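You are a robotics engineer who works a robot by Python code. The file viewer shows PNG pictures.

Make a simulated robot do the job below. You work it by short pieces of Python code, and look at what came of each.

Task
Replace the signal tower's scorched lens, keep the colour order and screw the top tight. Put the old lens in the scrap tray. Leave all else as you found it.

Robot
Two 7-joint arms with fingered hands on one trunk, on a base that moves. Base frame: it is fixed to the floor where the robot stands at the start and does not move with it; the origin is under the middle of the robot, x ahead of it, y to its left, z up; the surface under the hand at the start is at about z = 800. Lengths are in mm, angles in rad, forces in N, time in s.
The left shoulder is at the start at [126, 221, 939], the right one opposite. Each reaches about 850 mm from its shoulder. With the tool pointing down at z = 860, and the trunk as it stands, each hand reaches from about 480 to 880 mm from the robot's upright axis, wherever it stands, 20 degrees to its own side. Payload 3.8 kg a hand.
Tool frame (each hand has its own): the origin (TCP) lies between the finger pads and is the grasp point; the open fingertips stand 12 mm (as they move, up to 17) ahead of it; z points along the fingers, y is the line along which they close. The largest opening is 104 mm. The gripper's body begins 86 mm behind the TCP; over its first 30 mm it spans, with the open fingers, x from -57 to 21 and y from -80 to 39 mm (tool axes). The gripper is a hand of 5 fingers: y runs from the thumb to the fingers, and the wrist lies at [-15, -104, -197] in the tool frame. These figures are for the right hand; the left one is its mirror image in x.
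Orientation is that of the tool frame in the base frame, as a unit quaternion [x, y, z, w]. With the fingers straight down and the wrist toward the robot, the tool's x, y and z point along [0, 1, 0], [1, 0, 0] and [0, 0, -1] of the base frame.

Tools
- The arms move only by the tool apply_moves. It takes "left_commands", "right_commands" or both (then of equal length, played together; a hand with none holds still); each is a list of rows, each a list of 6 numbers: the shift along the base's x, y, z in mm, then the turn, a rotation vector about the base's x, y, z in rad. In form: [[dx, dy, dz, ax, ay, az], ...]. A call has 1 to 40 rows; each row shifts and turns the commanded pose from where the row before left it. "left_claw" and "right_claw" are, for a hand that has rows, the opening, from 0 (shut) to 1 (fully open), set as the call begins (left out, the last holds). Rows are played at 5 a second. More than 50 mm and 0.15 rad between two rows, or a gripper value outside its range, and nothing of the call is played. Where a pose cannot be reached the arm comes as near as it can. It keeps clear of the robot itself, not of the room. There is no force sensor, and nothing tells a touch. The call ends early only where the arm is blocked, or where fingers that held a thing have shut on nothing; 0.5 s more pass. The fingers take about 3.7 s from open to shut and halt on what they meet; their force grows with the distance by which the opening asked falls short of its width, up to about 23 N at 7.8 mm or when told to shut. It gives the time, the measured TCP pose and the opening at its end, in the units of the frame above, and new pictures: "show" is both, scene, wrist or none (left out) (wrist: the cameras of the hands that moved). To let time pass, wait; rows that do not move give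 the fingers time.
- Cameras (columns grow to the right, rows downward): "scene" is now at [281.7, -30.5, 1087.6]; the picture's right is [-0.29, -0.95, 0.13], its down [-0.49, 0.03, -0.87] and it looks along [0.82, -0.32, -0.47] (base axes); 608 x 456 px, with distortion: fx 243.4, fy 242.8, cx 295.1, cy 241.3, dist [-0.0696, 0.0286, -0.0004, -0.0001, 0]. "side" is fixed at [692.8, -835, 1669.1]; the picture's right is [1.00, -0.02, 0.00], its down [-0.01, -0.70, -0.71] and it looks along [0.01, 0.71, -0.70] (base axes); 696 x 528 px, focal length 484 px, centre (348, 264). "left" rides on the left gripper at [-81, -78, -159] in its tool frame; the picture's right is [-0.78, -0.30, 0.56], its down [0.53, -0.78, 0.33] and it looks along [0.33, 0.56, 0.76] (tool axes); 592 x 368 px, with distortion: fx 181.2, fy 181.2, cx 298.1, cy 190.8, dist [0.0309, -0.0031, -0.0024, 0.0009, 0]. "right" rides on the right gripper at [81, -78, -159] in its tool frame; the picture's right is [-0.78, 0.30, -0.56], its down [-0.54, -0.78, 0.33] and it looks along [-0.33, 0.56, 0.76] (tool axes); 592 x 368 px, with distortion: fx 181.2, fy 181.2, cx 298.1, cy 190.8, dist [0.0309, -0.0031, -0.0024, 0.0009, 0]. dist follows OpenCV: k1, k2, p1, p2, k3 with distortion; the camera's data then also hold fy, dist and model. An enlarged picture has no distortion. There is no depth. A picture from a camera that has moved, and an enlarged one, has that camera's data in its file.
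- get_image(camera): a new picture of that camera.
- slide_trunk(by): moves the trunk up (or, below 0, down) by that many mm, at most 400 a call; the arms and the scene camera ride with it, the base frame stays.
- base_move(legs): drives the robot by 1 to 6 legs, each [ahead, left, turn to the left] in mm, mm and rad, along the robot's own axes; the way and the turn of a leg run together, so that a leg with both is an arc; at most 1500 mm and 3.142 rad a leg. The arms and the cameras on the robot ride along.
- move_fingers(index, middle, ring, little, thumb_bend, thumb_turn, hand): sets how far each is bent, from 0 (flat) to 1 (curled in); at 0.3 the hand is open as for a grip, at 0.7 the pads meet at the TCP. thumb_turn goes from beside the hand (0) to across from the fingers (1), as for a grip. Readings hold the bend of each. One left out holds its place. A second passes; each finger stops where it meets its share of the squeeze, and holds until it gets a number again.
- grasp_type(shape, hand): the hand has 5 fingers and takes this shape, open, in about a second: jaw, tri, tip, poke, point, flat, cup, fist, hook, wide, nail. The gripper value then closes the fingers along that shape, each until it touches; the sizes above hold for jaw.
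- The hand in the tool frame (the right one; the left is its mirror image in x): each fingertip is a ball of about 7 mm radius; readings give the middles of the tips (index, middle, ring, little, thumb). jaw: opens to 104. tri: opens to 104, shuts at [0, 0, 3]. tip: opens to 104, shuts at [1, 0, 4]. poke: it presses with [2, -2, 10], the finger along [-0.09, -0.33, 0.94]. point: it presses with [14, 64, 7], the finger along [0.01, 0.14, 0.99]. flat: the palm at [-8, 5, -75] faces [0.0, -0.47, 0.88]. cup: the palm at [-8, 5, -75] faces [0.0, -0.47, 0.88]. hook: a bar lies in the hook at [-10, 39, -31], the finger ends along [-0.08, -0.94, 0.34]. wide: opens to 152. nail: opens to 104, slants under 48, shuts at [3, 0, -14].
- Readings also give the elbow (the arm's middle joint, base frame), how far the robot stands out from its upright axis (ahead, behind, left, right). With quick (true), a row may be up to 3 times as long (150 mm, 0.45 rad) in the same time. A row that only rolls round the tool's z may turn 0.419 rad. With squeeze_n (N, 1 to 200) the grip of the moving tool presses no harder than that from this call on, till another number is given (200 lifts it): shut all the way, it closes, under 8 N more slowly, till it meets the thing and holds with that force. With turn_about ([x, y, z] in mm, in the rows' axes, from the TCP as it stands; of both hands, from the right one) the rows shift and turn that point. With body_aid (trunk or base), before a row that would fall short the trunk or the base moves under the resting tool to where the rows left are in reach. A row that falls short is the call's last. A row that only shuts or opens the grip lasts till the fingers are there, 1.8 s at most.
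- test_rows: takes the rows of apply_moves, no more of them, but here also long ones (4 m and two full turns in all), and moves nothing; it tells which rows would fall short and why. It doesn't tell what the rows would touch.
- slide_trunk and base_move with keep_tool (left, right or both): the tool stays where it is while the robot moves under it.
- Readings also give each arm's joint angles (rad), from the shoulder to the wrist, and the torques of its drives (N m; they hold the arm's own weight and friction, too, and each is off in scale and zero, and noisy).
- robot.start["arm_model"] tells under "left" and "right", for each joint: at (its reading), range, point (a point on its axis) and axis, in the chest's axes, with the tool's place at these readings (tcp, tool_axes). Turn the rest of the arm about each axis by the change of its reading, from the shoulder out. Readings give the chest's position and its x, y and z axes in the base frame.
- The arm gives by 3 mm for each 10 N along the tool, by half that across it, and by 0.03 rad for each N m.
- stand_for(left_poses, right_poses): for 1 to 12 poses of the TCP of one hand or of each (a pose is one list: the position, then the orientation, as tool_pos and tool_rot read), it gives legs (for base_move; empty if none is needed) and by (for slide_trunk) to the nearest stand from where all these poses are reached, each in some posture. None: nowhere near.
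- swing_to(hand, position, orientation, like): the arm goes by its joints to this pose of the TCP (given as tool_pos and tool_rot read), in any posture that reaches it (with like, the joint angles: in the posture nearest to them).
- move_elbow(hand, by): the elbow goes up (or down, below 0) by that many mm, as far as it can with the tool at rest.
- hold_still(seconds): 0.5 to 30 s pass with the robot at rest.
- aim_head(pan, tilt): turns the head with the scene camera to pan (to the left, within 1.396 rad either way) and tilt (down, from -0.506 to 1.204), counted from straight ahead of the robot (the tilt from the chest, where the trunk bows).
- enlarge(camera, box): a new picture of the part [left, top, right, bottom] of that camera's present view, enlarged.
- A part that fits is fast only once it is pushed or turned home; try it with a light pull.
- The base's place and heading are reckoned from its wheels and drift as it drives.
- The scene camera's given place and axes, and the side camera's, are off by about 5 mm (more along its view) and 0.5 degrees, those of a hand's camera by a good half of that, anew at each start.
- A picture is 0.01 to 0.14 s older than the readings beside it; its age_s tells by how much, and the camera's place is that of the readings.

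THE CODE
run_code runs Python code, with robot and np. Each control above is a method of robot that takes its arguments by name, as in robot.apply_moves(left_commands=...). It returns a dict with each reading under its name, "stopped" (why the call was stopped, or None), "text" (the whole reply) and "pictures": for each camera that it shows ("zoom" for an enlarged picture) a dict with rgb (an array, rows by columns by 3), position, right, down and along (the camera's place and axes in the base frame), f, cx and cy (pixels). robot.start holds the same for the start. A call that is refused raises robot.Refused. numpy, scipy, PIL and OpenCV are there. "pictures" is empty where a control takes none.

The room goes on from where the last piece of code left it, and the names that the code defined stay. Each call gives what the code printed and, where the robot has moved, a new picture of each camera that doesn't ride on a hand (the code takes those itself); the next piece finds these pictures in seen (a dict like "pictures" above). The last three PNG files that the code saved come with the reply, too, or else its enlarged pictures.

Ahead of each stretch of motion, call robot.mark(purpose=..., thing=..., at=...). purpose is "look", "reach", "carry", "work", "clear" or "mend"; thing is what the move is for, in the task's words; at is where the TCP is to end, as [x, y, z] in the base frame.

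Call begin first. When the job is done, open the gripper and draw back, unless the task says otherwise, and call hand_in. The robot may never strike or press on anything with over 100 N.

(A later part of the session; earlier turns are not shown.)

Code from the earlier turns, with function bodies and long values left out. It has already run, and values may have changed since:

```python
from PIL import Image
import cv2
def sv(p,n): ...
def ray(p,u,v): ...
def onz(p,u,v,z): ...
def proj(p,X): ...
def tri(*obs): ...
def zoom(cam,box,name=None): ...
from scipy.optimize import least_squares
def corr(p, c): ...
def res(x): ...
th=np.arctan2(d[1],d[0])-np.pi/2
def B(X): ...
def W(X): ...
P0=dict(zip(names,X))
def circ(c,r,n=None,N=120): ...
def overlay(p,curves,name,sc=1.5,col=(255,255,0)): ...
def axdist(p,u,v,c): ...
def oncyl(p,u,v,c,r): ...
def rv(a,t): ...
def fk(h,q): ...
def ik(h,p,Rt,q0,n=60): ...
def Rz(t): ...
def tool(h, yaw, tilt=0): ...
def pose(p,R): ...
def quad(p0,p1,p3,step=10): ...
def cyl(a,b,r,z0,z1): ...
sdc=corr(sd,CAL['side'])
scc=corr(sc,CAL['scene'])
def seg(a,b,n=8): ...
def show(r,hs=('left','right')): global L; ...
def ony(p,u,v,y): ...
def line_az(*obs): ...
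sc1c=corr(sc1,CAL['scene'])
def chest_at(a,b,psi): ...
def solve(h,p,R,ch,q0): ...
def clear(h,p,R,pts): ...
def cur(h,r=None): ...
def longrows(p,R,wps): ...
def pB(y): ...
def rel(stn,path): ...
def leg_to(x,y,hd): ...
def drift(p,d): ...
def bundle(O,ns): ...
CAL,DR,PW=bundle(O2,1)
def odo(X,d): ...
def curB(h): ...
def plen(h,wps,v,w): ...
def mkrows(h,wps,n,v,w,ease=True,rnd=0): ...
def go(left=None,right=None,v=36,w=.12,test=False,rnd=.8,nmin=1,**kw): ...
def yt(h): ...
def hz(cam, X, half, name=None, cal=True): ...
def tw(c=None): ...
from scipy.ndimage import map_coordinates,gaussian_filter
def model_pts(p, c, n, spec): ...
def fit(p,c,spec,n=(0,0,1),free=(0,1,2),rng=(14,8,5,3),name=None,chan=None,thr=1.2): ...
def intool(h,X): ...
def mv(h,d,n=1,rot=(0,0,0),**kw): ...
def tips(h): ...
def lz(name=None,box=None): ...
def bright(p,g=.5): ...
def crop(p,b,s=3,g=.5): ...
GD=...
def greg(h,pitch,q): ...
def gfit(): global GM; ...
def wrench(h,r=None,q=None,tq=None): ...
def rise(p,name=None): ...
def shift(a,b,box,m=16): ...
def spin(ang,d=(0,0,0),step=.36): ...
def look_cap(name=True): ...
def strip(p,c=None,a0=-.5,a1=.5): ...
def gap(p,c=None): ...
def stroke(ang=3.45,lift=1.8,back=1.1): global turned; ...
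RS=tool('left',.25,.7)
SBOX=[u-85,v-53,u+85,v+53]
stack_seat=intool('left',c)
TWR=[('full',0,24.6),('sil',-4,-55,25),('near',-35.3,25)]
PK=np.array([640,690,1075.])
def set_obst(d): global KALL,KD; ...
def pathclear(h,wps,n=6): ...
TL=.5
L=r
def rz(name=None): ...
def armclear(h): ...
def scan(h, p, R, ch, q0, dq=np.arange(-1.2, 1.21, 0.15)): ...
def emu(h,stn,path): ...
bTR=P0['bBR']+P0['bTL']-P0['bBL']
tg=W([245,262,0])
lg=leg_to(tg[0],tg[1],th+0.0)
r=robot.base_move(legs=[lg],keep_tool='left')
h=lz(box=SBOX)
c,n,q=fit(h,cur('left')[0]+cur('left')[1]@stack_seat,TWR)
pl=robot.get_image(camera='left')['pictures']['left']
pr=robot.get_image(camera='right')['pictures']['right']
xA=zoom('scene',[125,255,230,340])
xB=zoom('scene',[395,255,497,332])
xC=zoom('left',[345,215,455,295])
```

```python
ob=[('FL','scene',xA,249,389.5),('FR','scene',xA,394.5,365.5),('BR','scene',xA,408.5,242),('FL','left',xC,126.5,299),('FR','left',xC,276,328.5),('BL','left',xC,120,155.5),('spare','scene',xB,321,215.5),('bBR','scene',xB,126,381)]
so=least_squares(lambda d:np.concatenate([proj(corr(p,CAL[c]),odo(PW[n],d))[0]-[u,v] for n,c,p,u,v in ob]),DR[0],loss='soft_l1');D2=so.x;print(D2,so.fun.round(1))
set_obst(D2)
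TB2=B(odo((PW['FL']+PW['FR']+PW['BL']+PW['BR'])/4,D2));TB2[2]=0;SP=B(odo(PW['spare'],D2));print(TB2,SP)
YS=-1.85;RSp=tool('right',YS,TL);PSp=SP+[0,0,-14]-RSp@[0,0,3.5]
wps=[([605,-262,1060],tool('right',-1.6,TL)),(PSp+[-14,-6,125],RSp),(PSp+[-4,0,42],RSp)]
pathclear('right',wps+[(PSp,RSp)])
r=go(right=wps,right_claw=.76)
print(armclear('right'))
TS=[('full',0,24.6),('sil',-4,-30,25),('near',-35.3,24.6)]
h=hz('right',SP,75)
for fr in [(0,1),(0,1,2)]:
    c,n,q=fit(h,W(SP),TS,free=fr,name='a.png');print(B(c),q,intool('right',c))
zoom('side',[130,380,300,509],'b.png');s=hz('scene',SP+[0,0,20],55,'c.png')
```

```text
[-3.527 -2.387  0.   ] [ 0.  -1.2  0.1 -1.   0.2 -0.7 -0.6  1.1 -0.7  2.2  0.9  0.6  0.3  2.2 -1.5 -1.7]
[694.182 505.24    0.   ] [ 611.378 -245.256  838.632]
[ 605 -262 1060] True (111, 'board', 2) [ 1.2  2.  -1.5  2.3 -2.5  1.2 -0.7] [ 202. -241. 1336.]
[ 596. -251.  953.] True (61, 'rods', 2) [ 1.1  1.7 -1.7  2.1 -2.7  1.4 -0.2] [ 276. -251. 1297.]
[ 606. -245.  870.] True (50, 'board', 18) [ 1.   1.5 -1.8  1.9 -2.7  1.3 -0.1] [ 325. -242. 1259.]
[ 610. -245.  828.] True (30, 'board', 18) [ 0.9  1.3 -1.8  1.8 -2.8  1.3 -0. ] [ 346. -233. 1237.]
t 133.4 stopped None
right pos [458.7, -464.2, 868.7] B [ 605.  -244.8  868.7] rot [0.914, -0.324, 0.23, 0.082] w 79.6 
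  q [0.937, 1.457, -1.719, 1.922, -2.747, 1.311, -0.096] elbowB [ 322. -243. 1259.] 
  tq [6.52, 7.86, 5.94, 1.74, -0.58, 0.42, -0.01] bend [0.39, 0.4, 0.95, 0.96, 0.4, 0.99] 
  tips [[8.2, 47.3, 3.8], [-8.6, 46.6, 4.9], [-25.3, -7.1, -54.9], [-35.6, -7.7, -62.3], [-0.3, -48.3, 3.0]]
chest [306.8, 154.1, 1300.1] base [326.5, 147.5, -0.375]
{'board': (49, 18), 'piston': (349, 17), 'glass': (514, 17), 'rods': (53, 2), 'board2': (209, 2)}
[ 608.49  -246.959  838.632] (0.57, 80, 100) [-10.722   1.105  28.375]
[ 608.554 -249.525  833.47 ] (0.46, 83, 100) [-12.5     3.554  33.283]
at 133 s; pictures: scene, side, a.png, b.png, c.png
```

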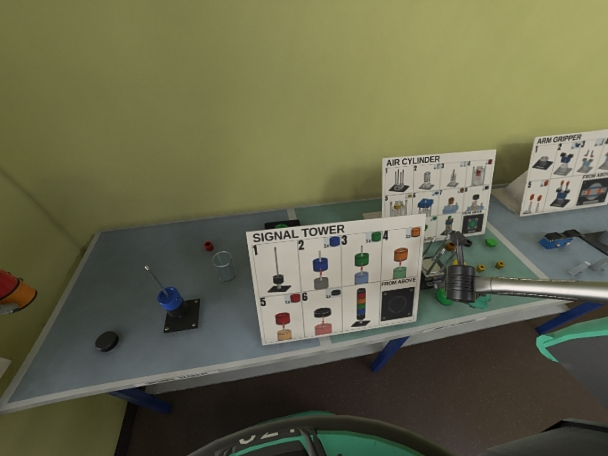

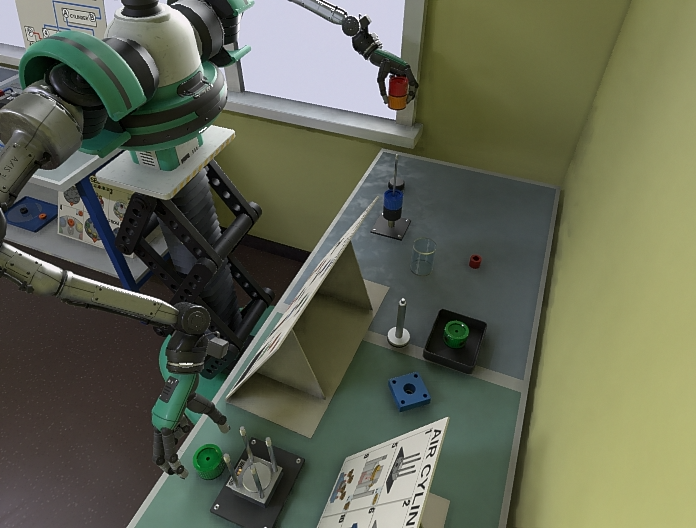

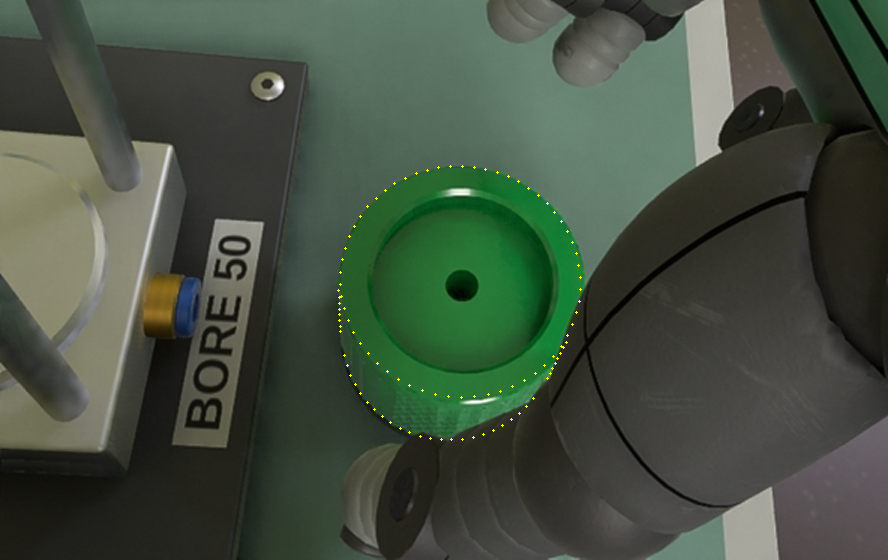

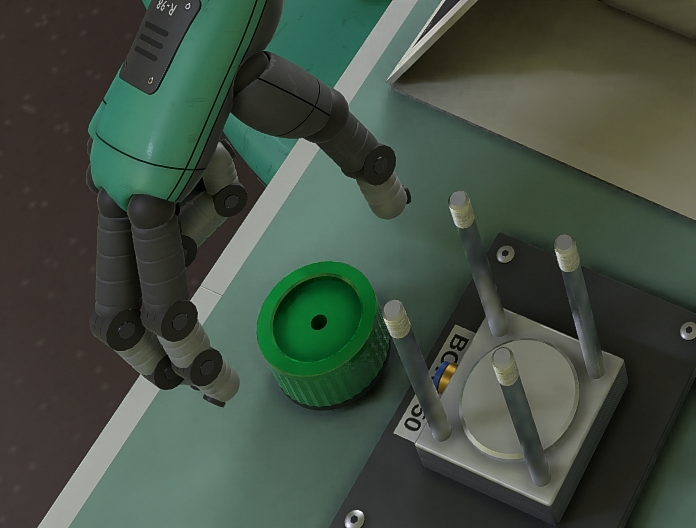

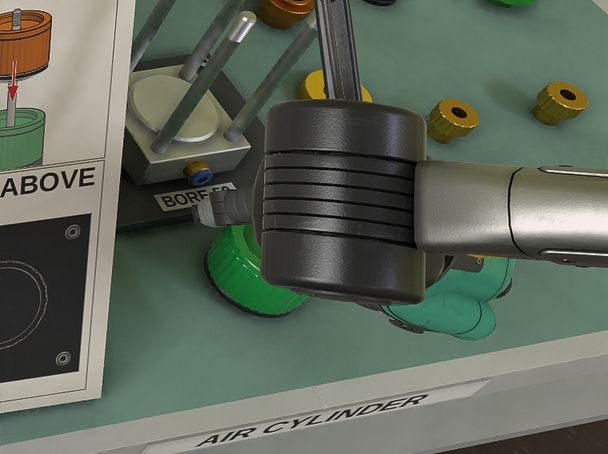

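```python
GD.append(('right',.021,L['right_joint angles'],L['right_joint torques']));gfit()
d=curB('right')[1]@np.array([-19,1.75,40.6]);d[2]=-42.5;print(d)
r=mv('right',d,4)
Ga=rz();TH=[('full',0,24.6),('sil',-4,-30,25),('far',0,18.3),('near',0,18.3)]
c,n,q=fit(Ga,cur('right')[0]+cur('right')[1]@[6,1.8,-6],TH);print(q,intool('right',c),B(c))
r=mv('right',[0,0,0],1,right_claw=0);print(wrench('right'),yt('right'))
Gb=rz();c,n,q=fit(Gb,c,TH,name='a.png');print(q,intool('right',c),B(c))
Image.fromarray(np.vstack([Ga['rgb'],Gb['rgb']])).save('b.png');zoom('side',[150,400,270,491],'c.png');
```

```text
[  1.914  -2.397 -42.5  ]
t 134.5 stopped None
right pos [460.0, -466.1, 826.7] B [ 606.9 -246.   826.7] rot [0.914, -0.323, 0.231, 0.082] w 79.6 
  q [0.948, 1.351, -1.822, 1.791, -2.777, 1.25, -0.012] elbowB [ 346. -237. 1240.] 
  tq [6.0, 7.89, 5.37, 1.44, -0.48, 0.57, -0.01] bend [0.39, 0.4, 0.95, 0.96, 0.4, 0.99] 
  tips [[8.2, 47.3, 3.8], [-8.6, 46.6, 4.9], [-25.3, -7.1, -54.9], [-35.6, -7.7, -62.3], [-0.3, -48.3, 3.0]]
chest [307.0, 154.0, 1300.5] base [326.5, 147.5, -0.375]
(0.58, 102, 130) [  6.647  -0.606 -10.224] [ 608.014 -245.692  838.854]
t 137.0 stopped None
right pos [459.9, -465.9, 826.4] B [ 606.7 -245.9  826.4] rot [0.914, -0.323, 0.23, 0.082] w 39.1 
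  q [0.946, 1.351, -1.82, 1.789, -2.775, 1.25, -0.014] elbowB [ 347. -235. 1240.] 
  tq [7.26, 7.6, 4.96, 1.37, -0.56, 0.4, 0.03] bend [0.55, 0.55, 0.99, 1.0, 0.55, 1.0] 
  tips [[7.5, 26.1, 3.8], [-10.1, 27.4, 3.3], [-24.9, -6.6, -61.2], [-35.6, -7.7, -65.8], [0.8, -29.9, 2.9]]
chest [306.9, 154.1, 1300.5] base [326.5, 147.5, -0.375]
[-0.66  0.67 -2.39  0.61  0.09 -0.04] (array([ 606.7, -245.9,  826.4]), np.float64(-1.844), array([-0.001,  0.494, -0.   ]))
(0.81, 110, 130) [  6.228  -0.847 -10.526] [ 607.439 -245.176  838.619]
at 137 s; pictures: scene, side, a.png, b.png, c.png
```

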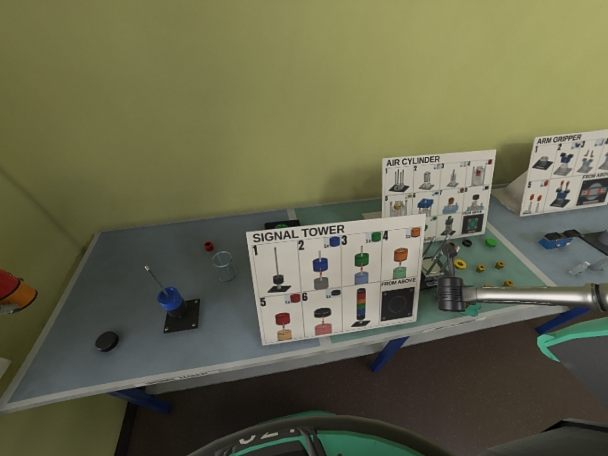

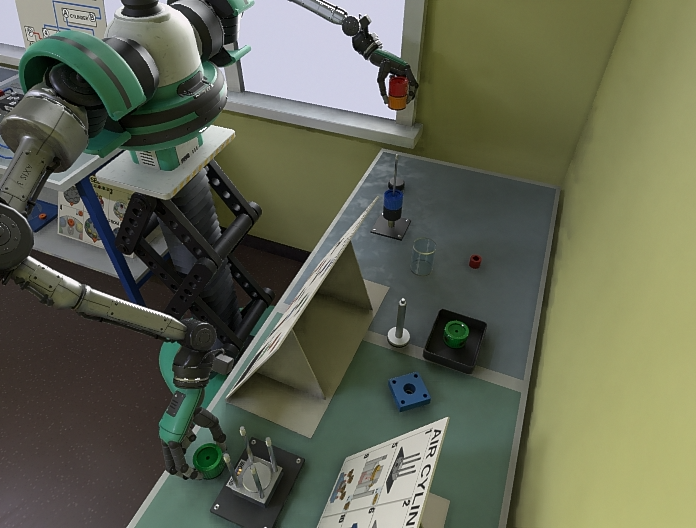

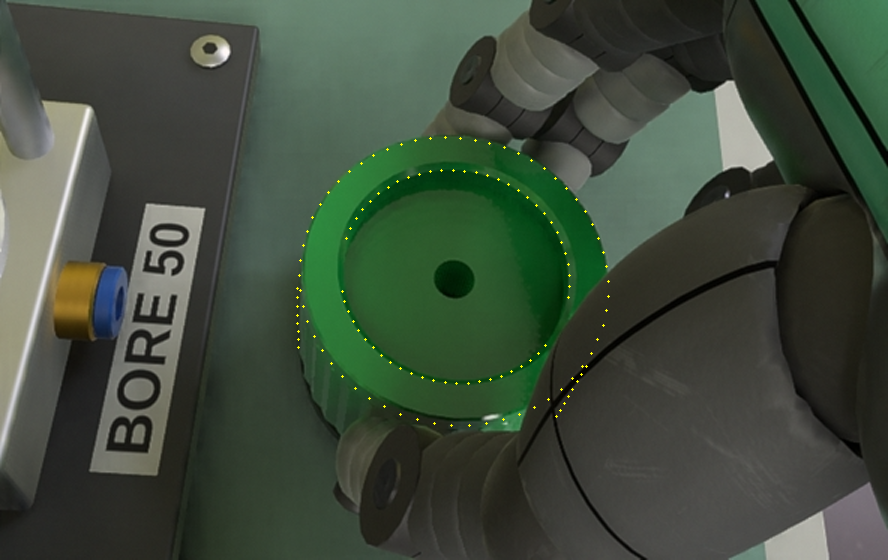

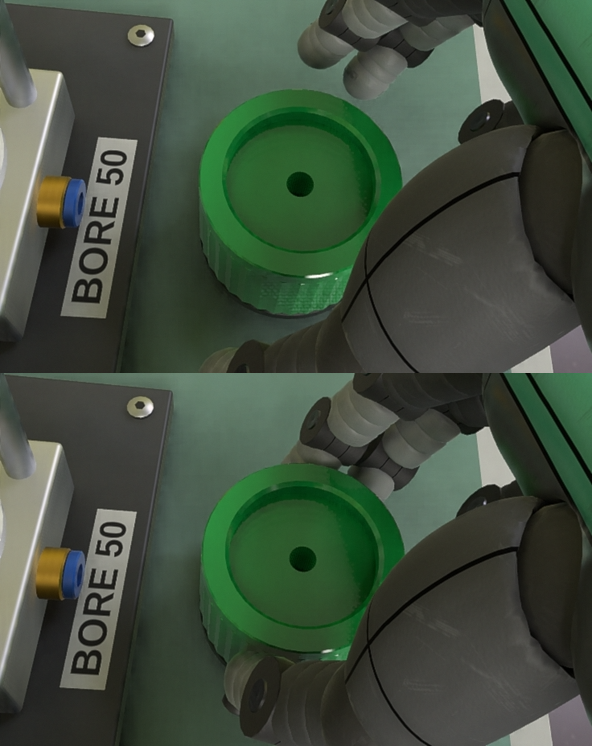

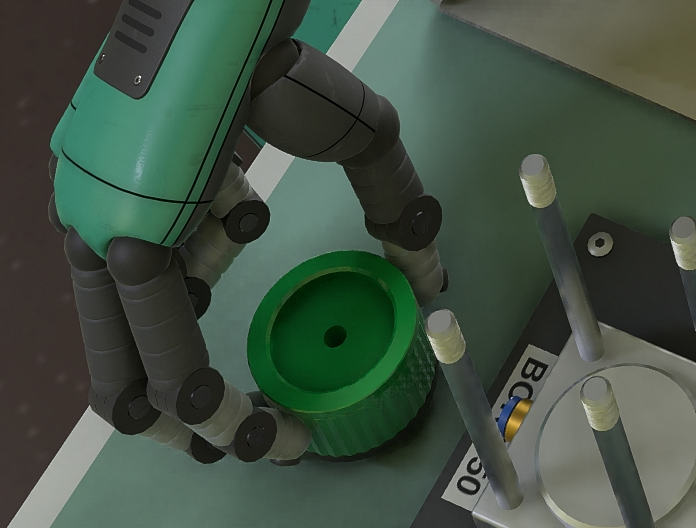

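```python
new_seat=intool('right',c);p,R=curB('right');T_=lambda y:tool('right',y,TL)
PT=np.array([695.2,503.7,1066])
robot.mark(purpose='carry',thing="new green lens, onto the tower's rod",at=list(W([695.2,503.7,935])))
wps=[(p+[-2,0,30],R),([595,-252,990],T_(-1.8)),([640,-200,1125],T_(-1.2)),([735,100,1140],T_(-.5)),([715,400,1130],T_(.1)),(PT+[0,0,35],T_(.2)),(PT,T_(.2))]
pathclear('right',wps+[([695.2,503.7,935],T_(.2))])
r=go(right=wps,rnd=.6)
print(yt('right'))
Gc=rz();c,n,q=fit(Gc,cur('right')[0]+cur('right')[1]@new_seat,TH);print(q,intool('right',c),B(c))
Gl=hz('right',TB2+[0,0,900],50)
Image.fromarray(np.vstack([Gc['rgb'],Gl['rgb']])).save('a.png')
zl=hz('left',TB2+[0,0,1015],85,'b.png');s=hz('scene',TB2+[0,0,1000],62,'c.png')
```

```text
[ 605. -246.  856.] True (34, 'board', 18) [ 1.   1.4 -1.8  1.9 -2.8  1.3 -0.1] [ 331. -240. 1254.]
[ 595 -252  990] True (55, 'rods', 2) [ 1.1  1.8 -1.6  2.2 -2.6  1.4 -0.4] [ 251. -250. 1310.]
[ 640 -200 1125] True (80, 'board', 2) [ 1.3  2.  -1.3  2.3 -2.3  1.1 -1.1] [ 190. -238. 1335.]
[ 735  100 1140] True (51, 'board', 1) [ 1.3  1.2 -1.3  2.2 -2.3  1.3 -1.3] [ 406. -214. 1272.]
[ 715  400 1130] True (68, 'board', 1) [ 1.4  0.4 -1.4  1.8 -2.3  1.2 -1.6] [ 546.  -34. 1247.]
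[ 695.  504. 1101.] True (102, 'board', 9) [ 1.4  0.1 -1.4  1.6 -2.3  1.1 -1.6] [ 554.   55. 1238.]
[ 695.  504. 1066.] True (134, 'board', 14) [ 1.3  0.1 -1.5  1.5 -2.4  1.  -1.6] [ 550.   54. 1222.]
[695. 504. 935.] True (85, 'board', 17) [ 1.1  0.1 -1.6  1.4 -2.6  0.8 -1.5] [ 527.   66. 1165.]
t 144.1 stopped None
right pos [838.2, 188.4, 1067.9] B [ 695.2  504.7 1067.9] rot [0.754, 0.608, 0.193, -0.159] w 38.4 
  q [1.325, 0.093, -1.48, 1.543, -2.398, 1.038, -1.559] elbowB [ 554.   57. 1228.] 
  tq [14.52, -0.68, 7.98, 2.62, -0.71, -0.67, 0.09] bend [0.55, 0.55, 1.0, 1.0, 0.55, 1.0] 
  tips [[7.5, 26.1, 3.8], [-9.7, 26.4, 4.4], [-25.4, -4.6, -66.3], [-36.7, -5.5, -71.1], [0.6, -31.5, 3.0]]
chest [307.2, 154.2, 1300.6] base [326.5, 147.4, -0.375]
(array([ 695.2,  504.7, 1067.9]), np.float64(0.195), array([0.005, 0.505, 0.001]))
(0.67, 108, 130) [  6.52   -0.843 -10.771] [ 694.362  505.05  1080.485]
at 144 s; pictures: scene, side, a.png, b.png, c.png
```

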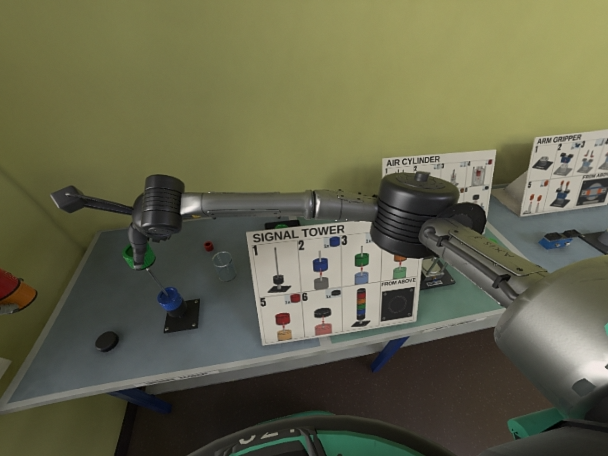

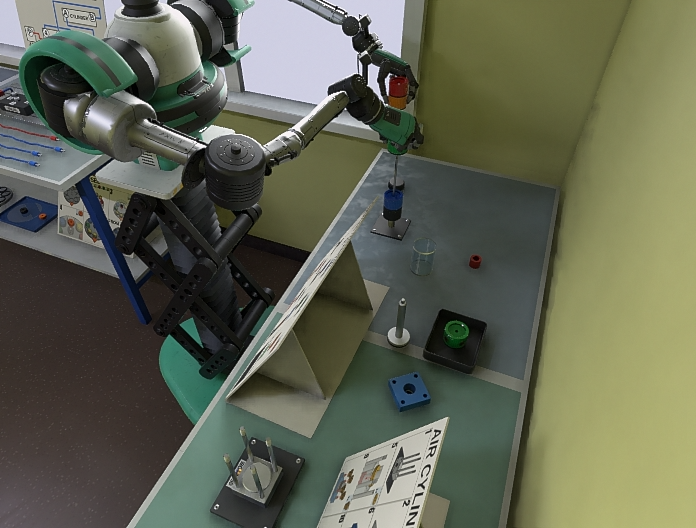

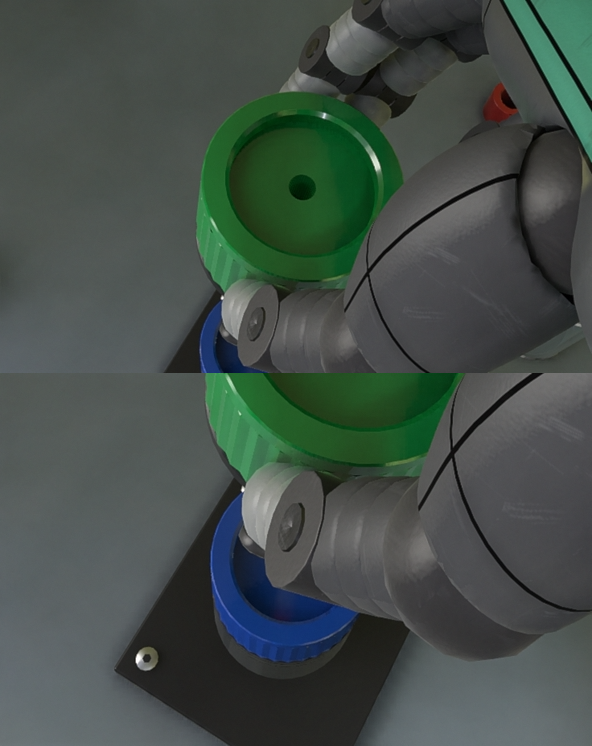

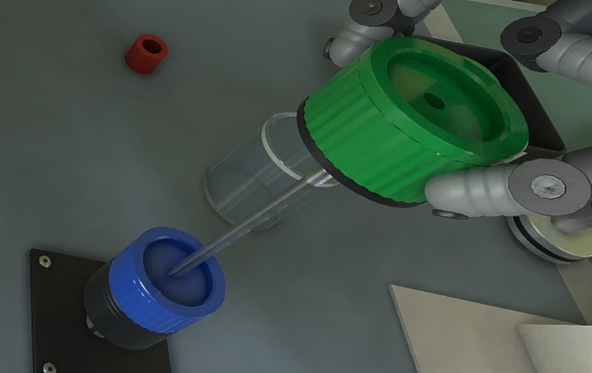

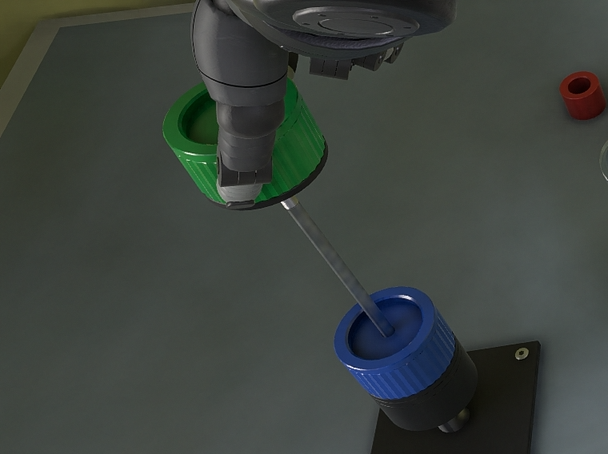

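```python
def rect(p,c,z0,z1,w=34,res=.1):
    c=W(np.array([c[0],c[1],0.]));d=c-p['position'];d[2]=0;D=np.linalg.norm(d);d/=D;e=np.cross(d,[0,0,1])  # e: to the right in the view
    ss=np.arange(-w,w+1e-6,res);zz=np.arange(z1,z0,-res)
    X=c+ss[None,:,None]*e+zz[:,None,None]*np.array([0,0,1.])
    uv=proj(p,X.reshape(-1,3)).reshape(len(zz),len(ss),2).astype(np.float32)
    return dict(im=cv2.remap(p['rgb'],uv[...,0],uv[...,1],cv2.INTER_CUBIC),ss=ss,zz=zz,e=B(e),D=D,d=B(d))
def edges(Rr,za,zb,r,tol=3.5,c0=0):
    m=(Rr['zz']>=za)&(Rr['zz']<=zb);v=np.sqrt(Rr['im'][m].astype(float)).mean(0);g=np.linalg.norm(np.gradient(gaussian_filter(v,(2,0)),axis=0),axis=1);o=[]
    for sg in(-1,1):
        k=np.abs(Rr['ss']-c0-sg*r)<tol;o.append(Rr['ss'][k][g[k].argmax()])
    return round(float(sum(o)/2),2),round(float((o[1]-o[0])/2),2)
def sheet(Rs,name,sc=.6):
    ims=[]
    for Rr in Rs:
        im=(255*(Rr['im']/255.)**.6).astype(np.uint8);im=cv2.resize(im,None,fx=sc,fy=sc,interpolation=cv2.INTER_AREA);H,Wd=im.shape[:2]
        for z in range(int(np.ceil(Rr['zz'][-1]/10))*10,int(Rr['zz'][0]),10):
            y=int((Rr['zz'][0]-z)*10*sc);cv2.line(im,(0,y),(8,y),(255,255,255),1);cv2.putText(im,str(z),(9,y+4),0,.35,(255,255,255),1)
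        im[::6,Wd//2]=(255,255,0);ims.append(im)
    Image.fromarray(np.hstack(ims)).save(name)
def views(z0,z1,which,zc=1030):
    out=[]
    for cam,half in which:
        if cam=='side': p=drift(hz(cam,B(PW['top'])*[1,1,0]+[0,0,zc],half),-D2)
        else: p=hz(cam,TB2+[0,0,zc],half)
        out.append(rect(p,TB2,z0,z1));out[-1]['p']=p
    return out
Rs=views(950,1110,[('left',70),('scene',51),('side',58)]);sheet(Rs,'a.png')
for Rr in Rs:
    print(Rr['e'],round(Rr['D']),'rod',[edges(Rr,z,z+8,3,2.8) for z in (960,975,990,1005)],'\n   lens',[(z,edges(Rr,z,z+4,25.3)) for z in range(1040,1080,5)])
```

```text
[-0.783 -0.623  0.   ] 250 rod [(0.35, 1.55), (0.35, 1.55), (0.3, 1.5), (0.35, 1.55)] 
   lens [(1040, (-0.65, 24.05)), (1045, (-0.9, 24.9)), (1050, (-2.0, 23.8)), (1055, (0.7, 23.9)), (1060, (-0.7, 22.5)), (1065, (-0.65, 22.45)), (1070, (0.25, 23.35)), (1075, (0.2, 23.1))]
[ 0.587 -0.809  0.   ] 438 rod [(-0.55, 2.95), (-0.55, 2.95), (-0.55, 2.95), (-0.45, 2.95)] 
   lens [(1040, (1.5, 23.8)), (1045, (-0.15, 22.15)), (1050, (-0.8, 23.2)), (1055, (-0.55, 23.25)), (1060, (1.5, 24.9)), (1065, (1.85, 24.95)), (1070, (1.95, 24.75)), (1075, (2.35, 24.85))]
[0.964 0.267 0.   ] 1031 rod [(-0.25, 2.85), (-0.3, 2.9), (-0.35, 2.85), (-0.45, 2.85)] 
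   lens [(1040, (-1.05, 23.65)), (1045, (0.0, 22.1)), (1050, (0.2, 22.3)), (1055, (1.3, 24.5)), (1060, (1.65, 24.85)), (1065, (-0.05, 23.65)), (1070, (0.05, 22.75)), (1075, (-1.05, 22.85))]
at 144 s; pictures: a.png
```

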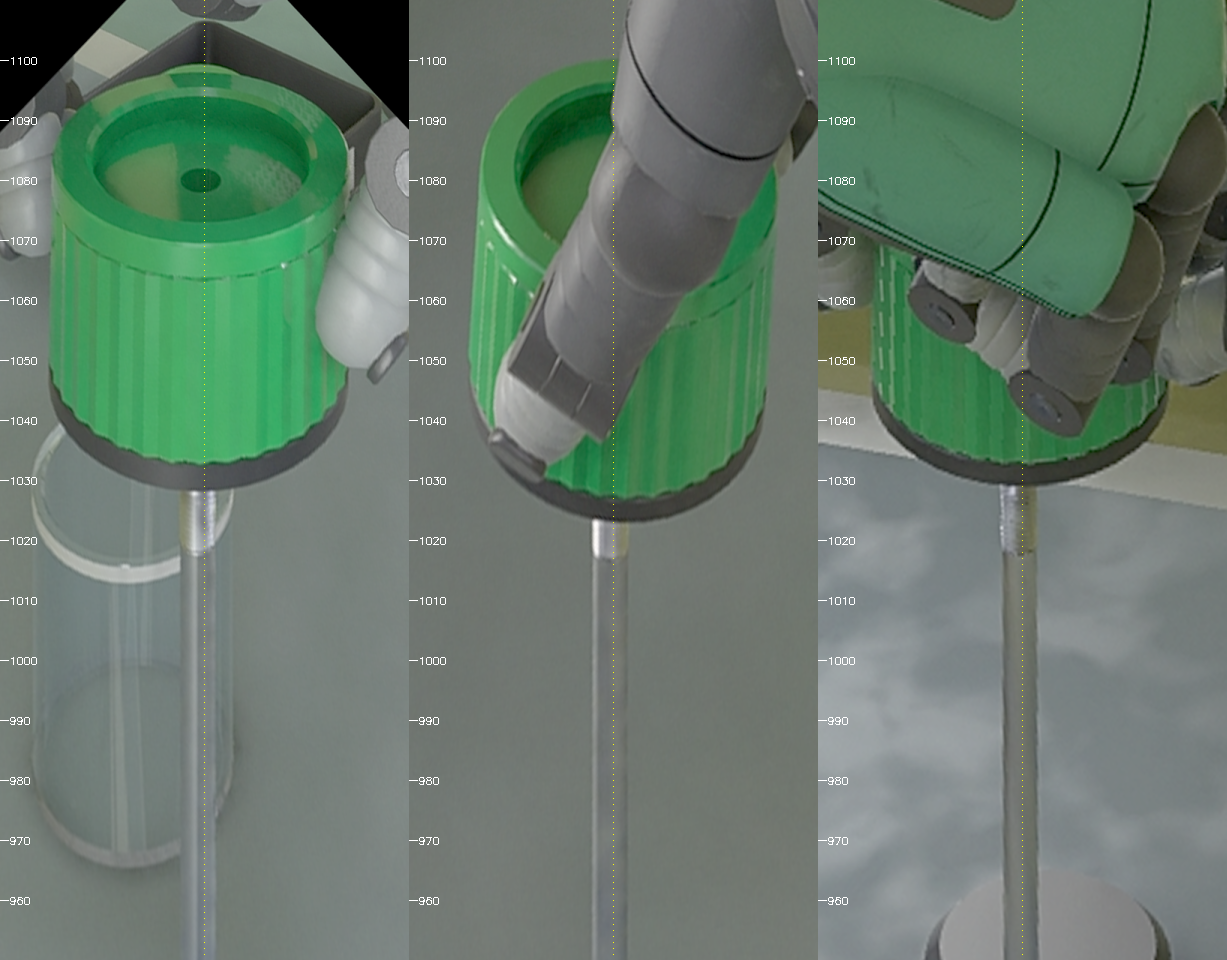

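```python
GD.append(('right',.021,L['right_joint angles'],L['right_joint torques']));gfit()
r=mv('right',[-1.05,2.0,-6.5],2,rot=[-.053,-.026,0]);print(wrench('right'))
Rs=views(990,1100,[('left',62),('scene',51),('side',58)],zc=1045);sheet(Rs,'a.png')
```

```text
t 145.0 stopped None
right pos [837.3, 188.1, 1061.1] B [ 694.5  504.1 1061.1] rot [0.757, 0.615, 0.178, -0.132] w 39.0 
  q [1.337, 0.065, -1.508, 1.527, -2.423, 1.072, -1.56] elbowB [ 552.   61. 1226.] 
  tq [15.58, -1.22, 8.23, 2.54, -0.59, -0.69, 0.03] bend [0.55, 0.55, 1.0, 1.0, 0.55, 1.0] 
  tips [[7.5, 26.1, 3.8], [-9.7, 26.4, 4.4], [-25.4, -4.6, -66.3], [-36.7, -5.5, -71.1], [0.6, -31.5, 3.0]]
chest [307.2, 154.9, 1300.9] base [326.5, 147.5, -0.375]
[-1.75 -2.   -2.18 -0.12  0.39 -0.2 ]
at 145 s; pictures: scene, side, a.png
```

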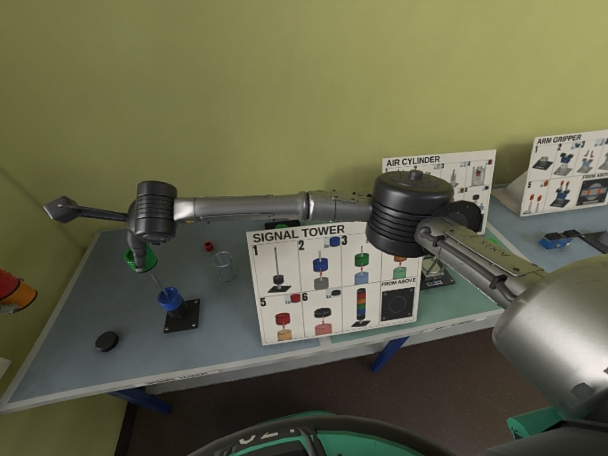

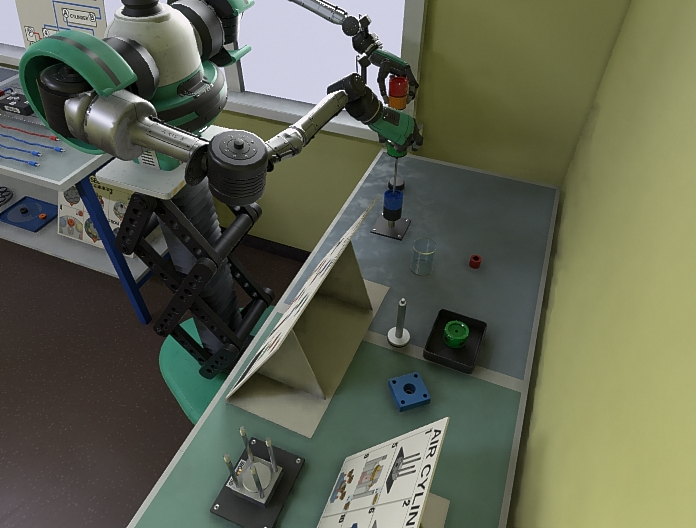

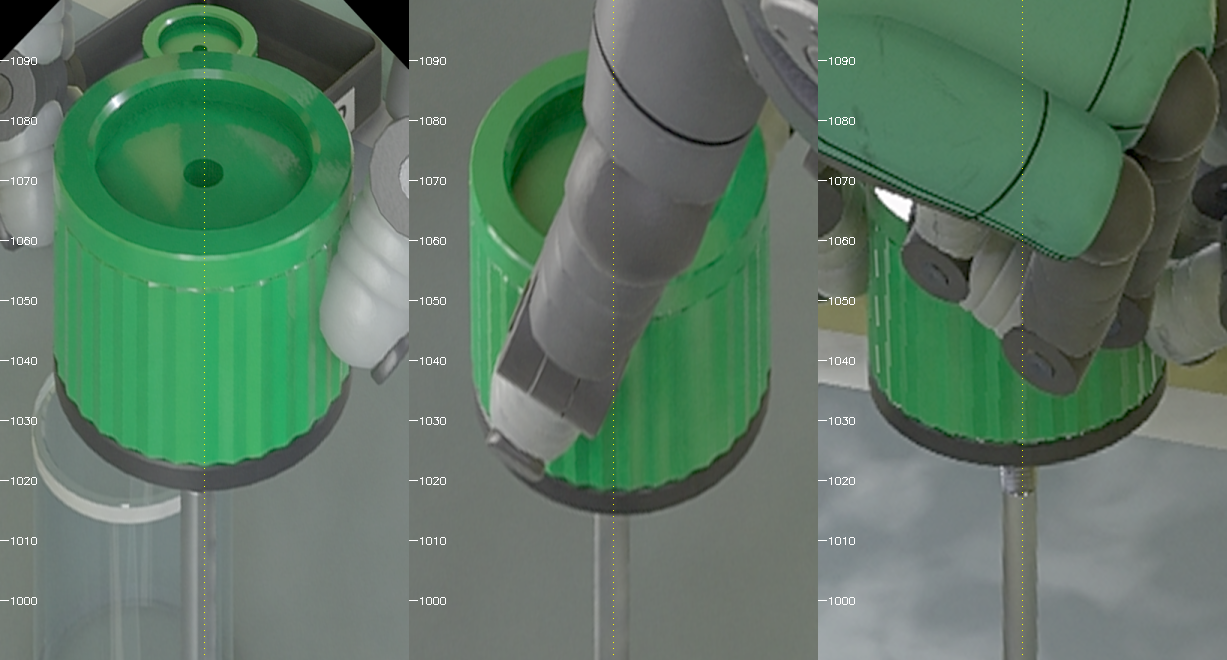

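```python
r=mv('right',[-.25,1.65,-1],1)
Rs=views(990,1100,[('left',62),('scene',51),('side',58)],zc=1045);sheet(Rs,'a.png')
```

```text
t 145.5 stopped None
right pos [838.5, 191.5, 1060.8] B [ 694.3  507.7 1060.8] rot [0.757, 0.615, 0.178, -0.132] w 39.0 
  q [1.337, 0.058, -1.508, 1.522, -2.424, 1.072, -1.559] elbowB [ 553.   67. 1227.] 
  tq [14.95, -1.62, 8.1, 2.02, -0.67, -0.67, 0.13] bend [0.55, 0.55, 1.0, 1.0, 0.55, 1.0] 
  tips [[7.5, 26.1, 3.8], [-9.7, 26.4, 4.4], [-25.4, -4.6, -66.3], [-36.7, -5.5, -71.1], [0.6, -31.5, 3.0]]
chest [307.3, 155.0, 1300.9] base [326.5, 147.5, -0.375]
at 146 s; pictures: scene, side, a.png
```

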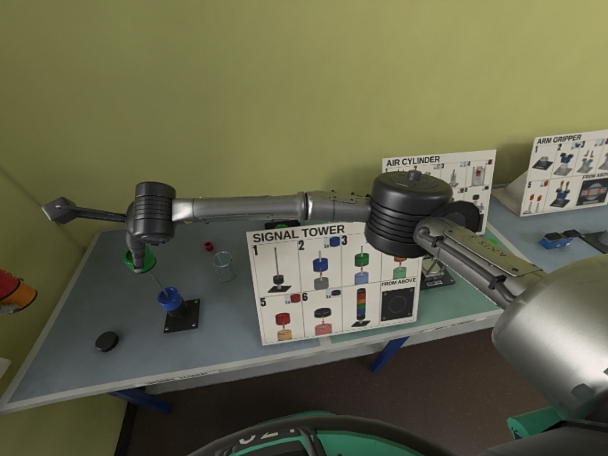

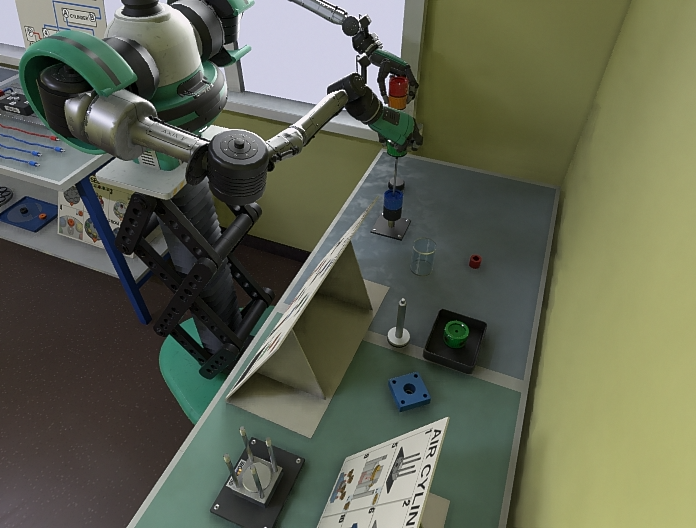

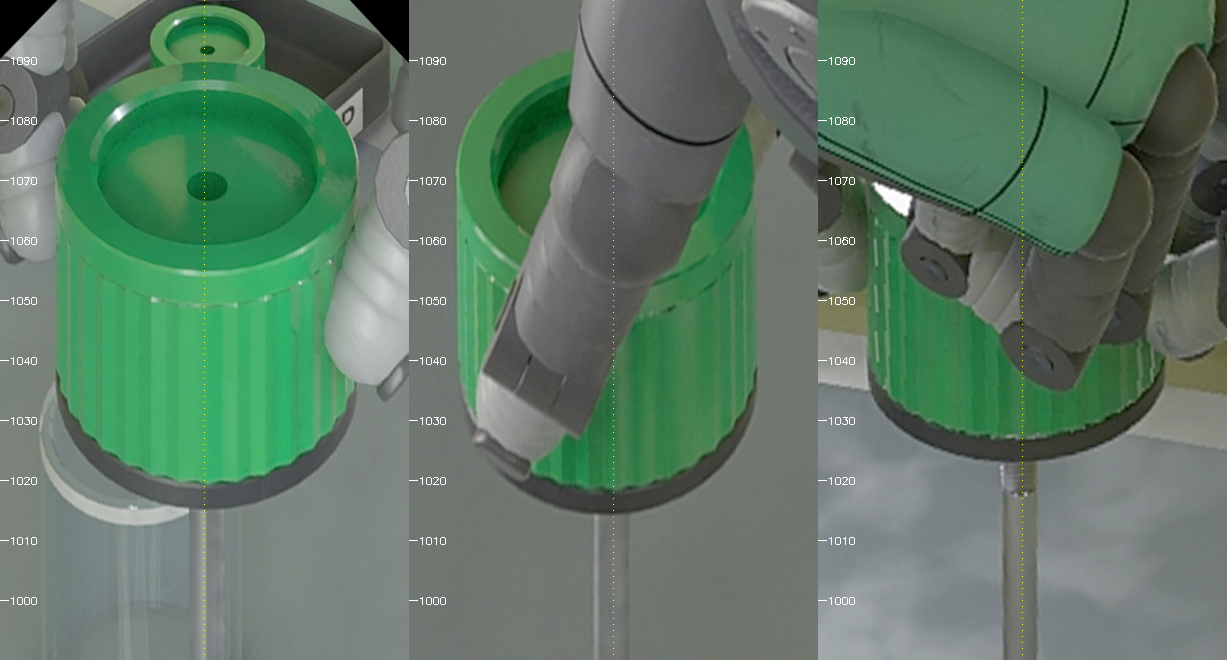

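```python
Gd=rz();w0=wrench('right');print(w0)
r=robot.apply_moves(right_commands=[[*map(float,W([.4,-.3,-2])),0,0,0]]+[[0,0,-2,0,0,0]]*5);show(r,['right']);print(wrench('right'))
Ge=rz()
g=lambda p:cv2.cvtColor(p['rgb'],cv2.COLOR_RGB2GRAY).astype(np.float32)
print('lens shift in hand picture',shift(g(Gd),g(Ge),[225,110,380,240]))
Rs=views(980,1090,[('left',62),('scene',51),('side',58)],zc=1035);sheet(Rs,'a.png')
```

```text
[-0.37 -0.26  0.09 -0.15  0.21  0.  ]
t 147.6 stopped None
right pos [838.2, 191.4, 1049.2] B [ 694.   507.5 1049.2] rot [0.757, 0.615, 0.178, -0.132] w 39.4 
  q [1.321, 0.058, -1.524, 1.511, -2.443, 1.052, -1.55] elbowB [ 550.   67. 1218.] 
  tq [15.16, -2.1, 8.2, 2.72, -0.61, -0.59, 0.06] bend [0.55, 0.55, 1.0, 1.0, 0.55, 1.0] 
  tips [[7.5, 26.1, 3.8], [-9.7, 26.4, 4.4], [-25.4, -4.6, -66.3], [-36.7, -5.5, -71.1], [0.3, -31.5, 3.3]]
chest [307.3, 154.8, 1300.9] base [326.5, 147.5, -0.375]
[-0.54 -2.14 -1.44 -0.24  0.13 -0.  ]
lens shift in hand picture (array([2.  , 0.25]), 0.813)
at 148 s; pictures: scene, side, a.png
```

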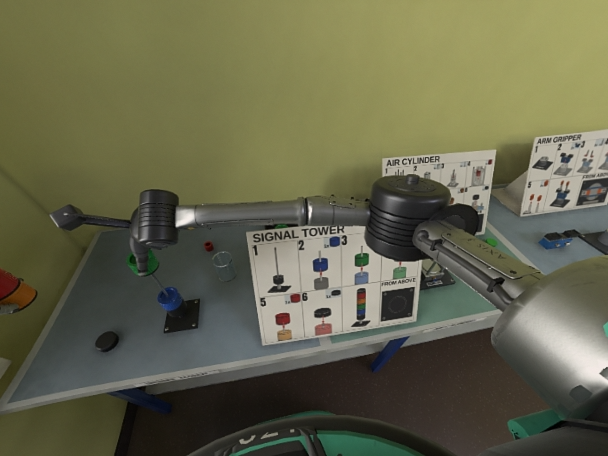

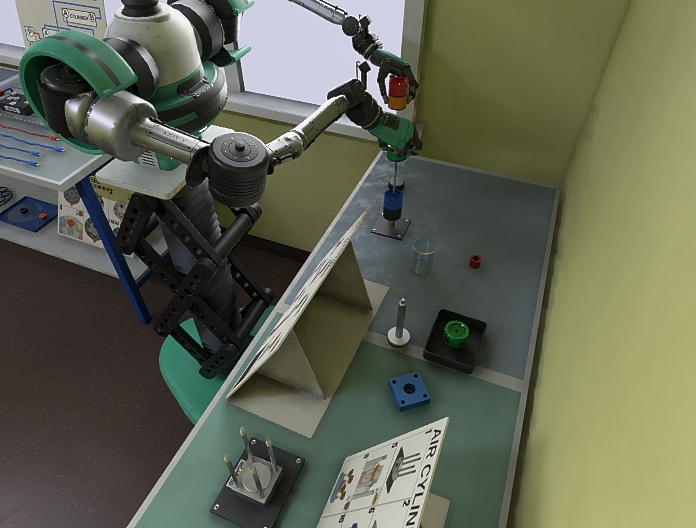

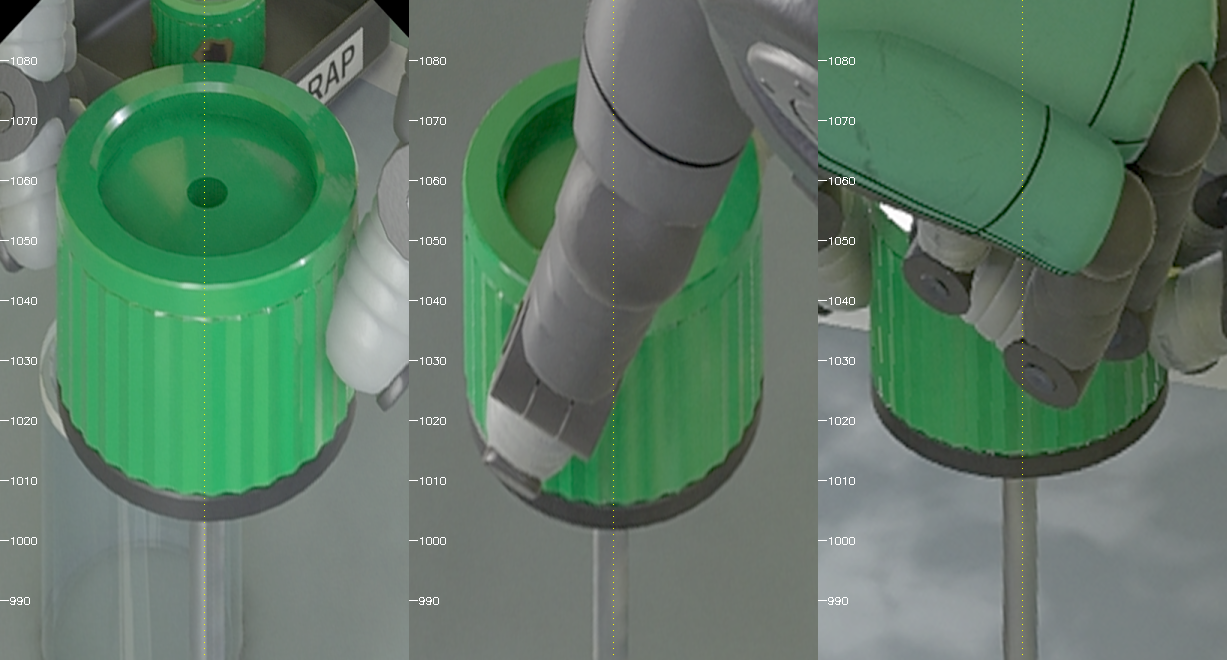

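```python
r=mv('right',[0,-.3,-104],14);print(wrench('right'),armclear('right'))
Gf=rz('b.png');print('lens shift in hand picture',shift(g(Gd),g(Gf),[190,90,290,260]))
Rs=views(880,990,[('left',52),('scene',51),('side',58)],zc=935);sheet(Rs,'a.png')
```

```text
t 151.2 stopped None
right pos [838.9, 189.6, 943.5] B [695.4 506.1 943.5] rot [0.757, 0.615, 0.178, -0.132] w 39.3 
  q [1.171, 0.024, -1.644, 1.361, -2.613, 0.874, -1.485] elbowB [ 536.   74. 1178.] 
  tq [14.4, -1.95, 7.29, 2.85, -0.62, -0.43, 0.01] bend [0.56, 0.56, 1.0, 1.0, 0.55, 1.0] 
  tips [[9.0, 26.0, 4.3], [-9.7, 26.4, 4.4], [-25.4, -4.6, -66.3], [-36.7, -5.5, -71.1], [0.3, -31.5, 3.3]]
chest [307.4, 155.0, 1300.9] base [326.5, 147.5, -0.375]
[-2.62 -2.   -2.21 -0.18  0.39 -0.19] {'board': (100, 17), 'piston': (283, 23), 'glass': (111, 9), 'rods': (325, 34), 'board2': (421, 34)}
lens shift in hand picture (array([0.  , 0.75]), 0.892)
at 151 s; pictures: scene, side, b.png, a.png
```

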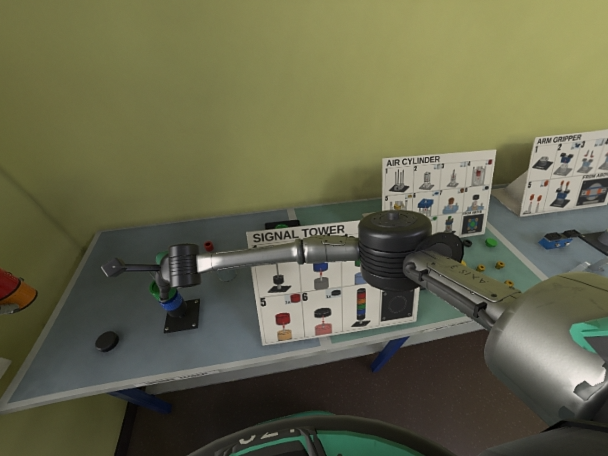

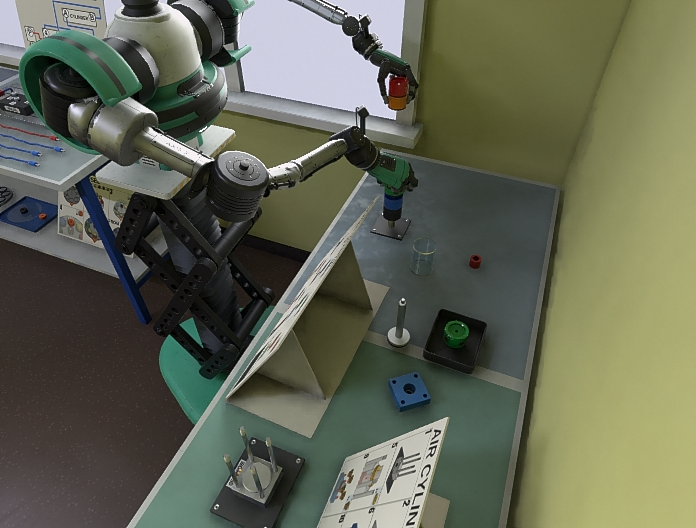

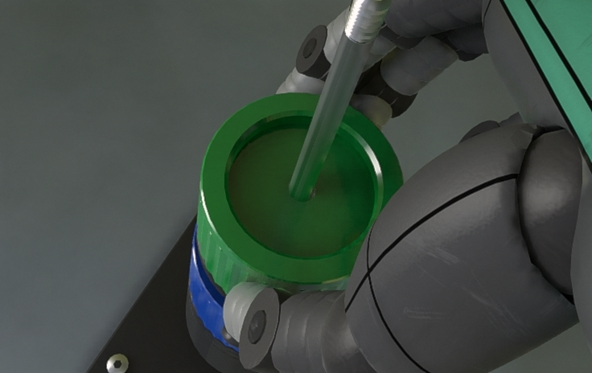

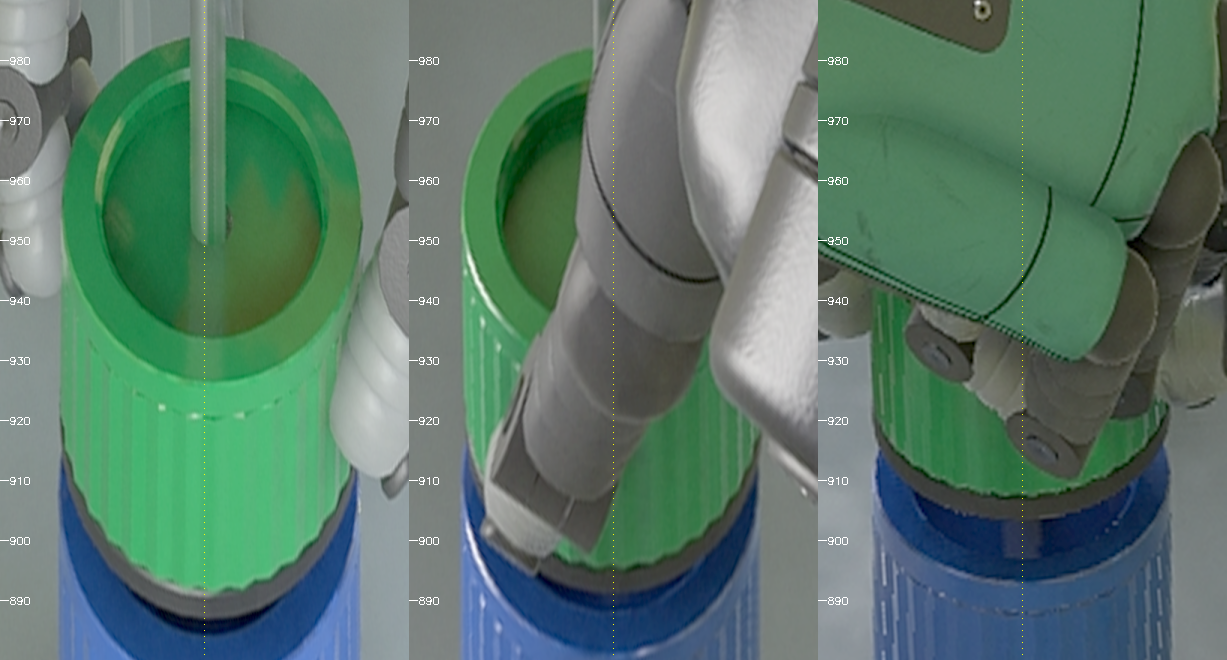

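```python
r=mv('right',[0,0,-12],4);print(wrench('right'))
Gf=rz();print('lens shift in hand picture',shift(g(Gd),g(Gf),[190,90,290,260]))
Rs=views(850,980,[('left',55),('scene',51),('side',58)],zc=920);sheet(Rs,'a.png')
```

```text
t 152.5 stopped None
right pos [838.3, 189.9, 933.8] B [694.7 506.1 933.8] rot [0.757, 0.615, 0.178, -0.133] w 38.7 
  q [1.155, 0.016, -1.655, 1.337, -2.625, 0.853, -1.482] elbowB [ 529.   75. 1175.] 
  tq [13.35, -1.83, 6.14, 2.98, -0.34, -0.35, -0.07] bend [0.56, 0.55, 1.0, 1.0, 0.55, 1.0] 
  tips [[9.0, 26.0, 4.3], [-7.9, 25.8, 3.2], [-25.4, -4.6, -66.3], [-36.7, -5.5, -71.1], [0.8, -30.6, 3.2]]
chest [307.0, 154.8, 1300.9] base [326.5, 147.4, -0.375]
[-3.88 -3.2  -1.07 -0.12  0.51 -0.29]
lens shift in hand picture (array([ 0.25, -1.25]), 0.908)
at 152 s; pictures: scene, side, a.png
```

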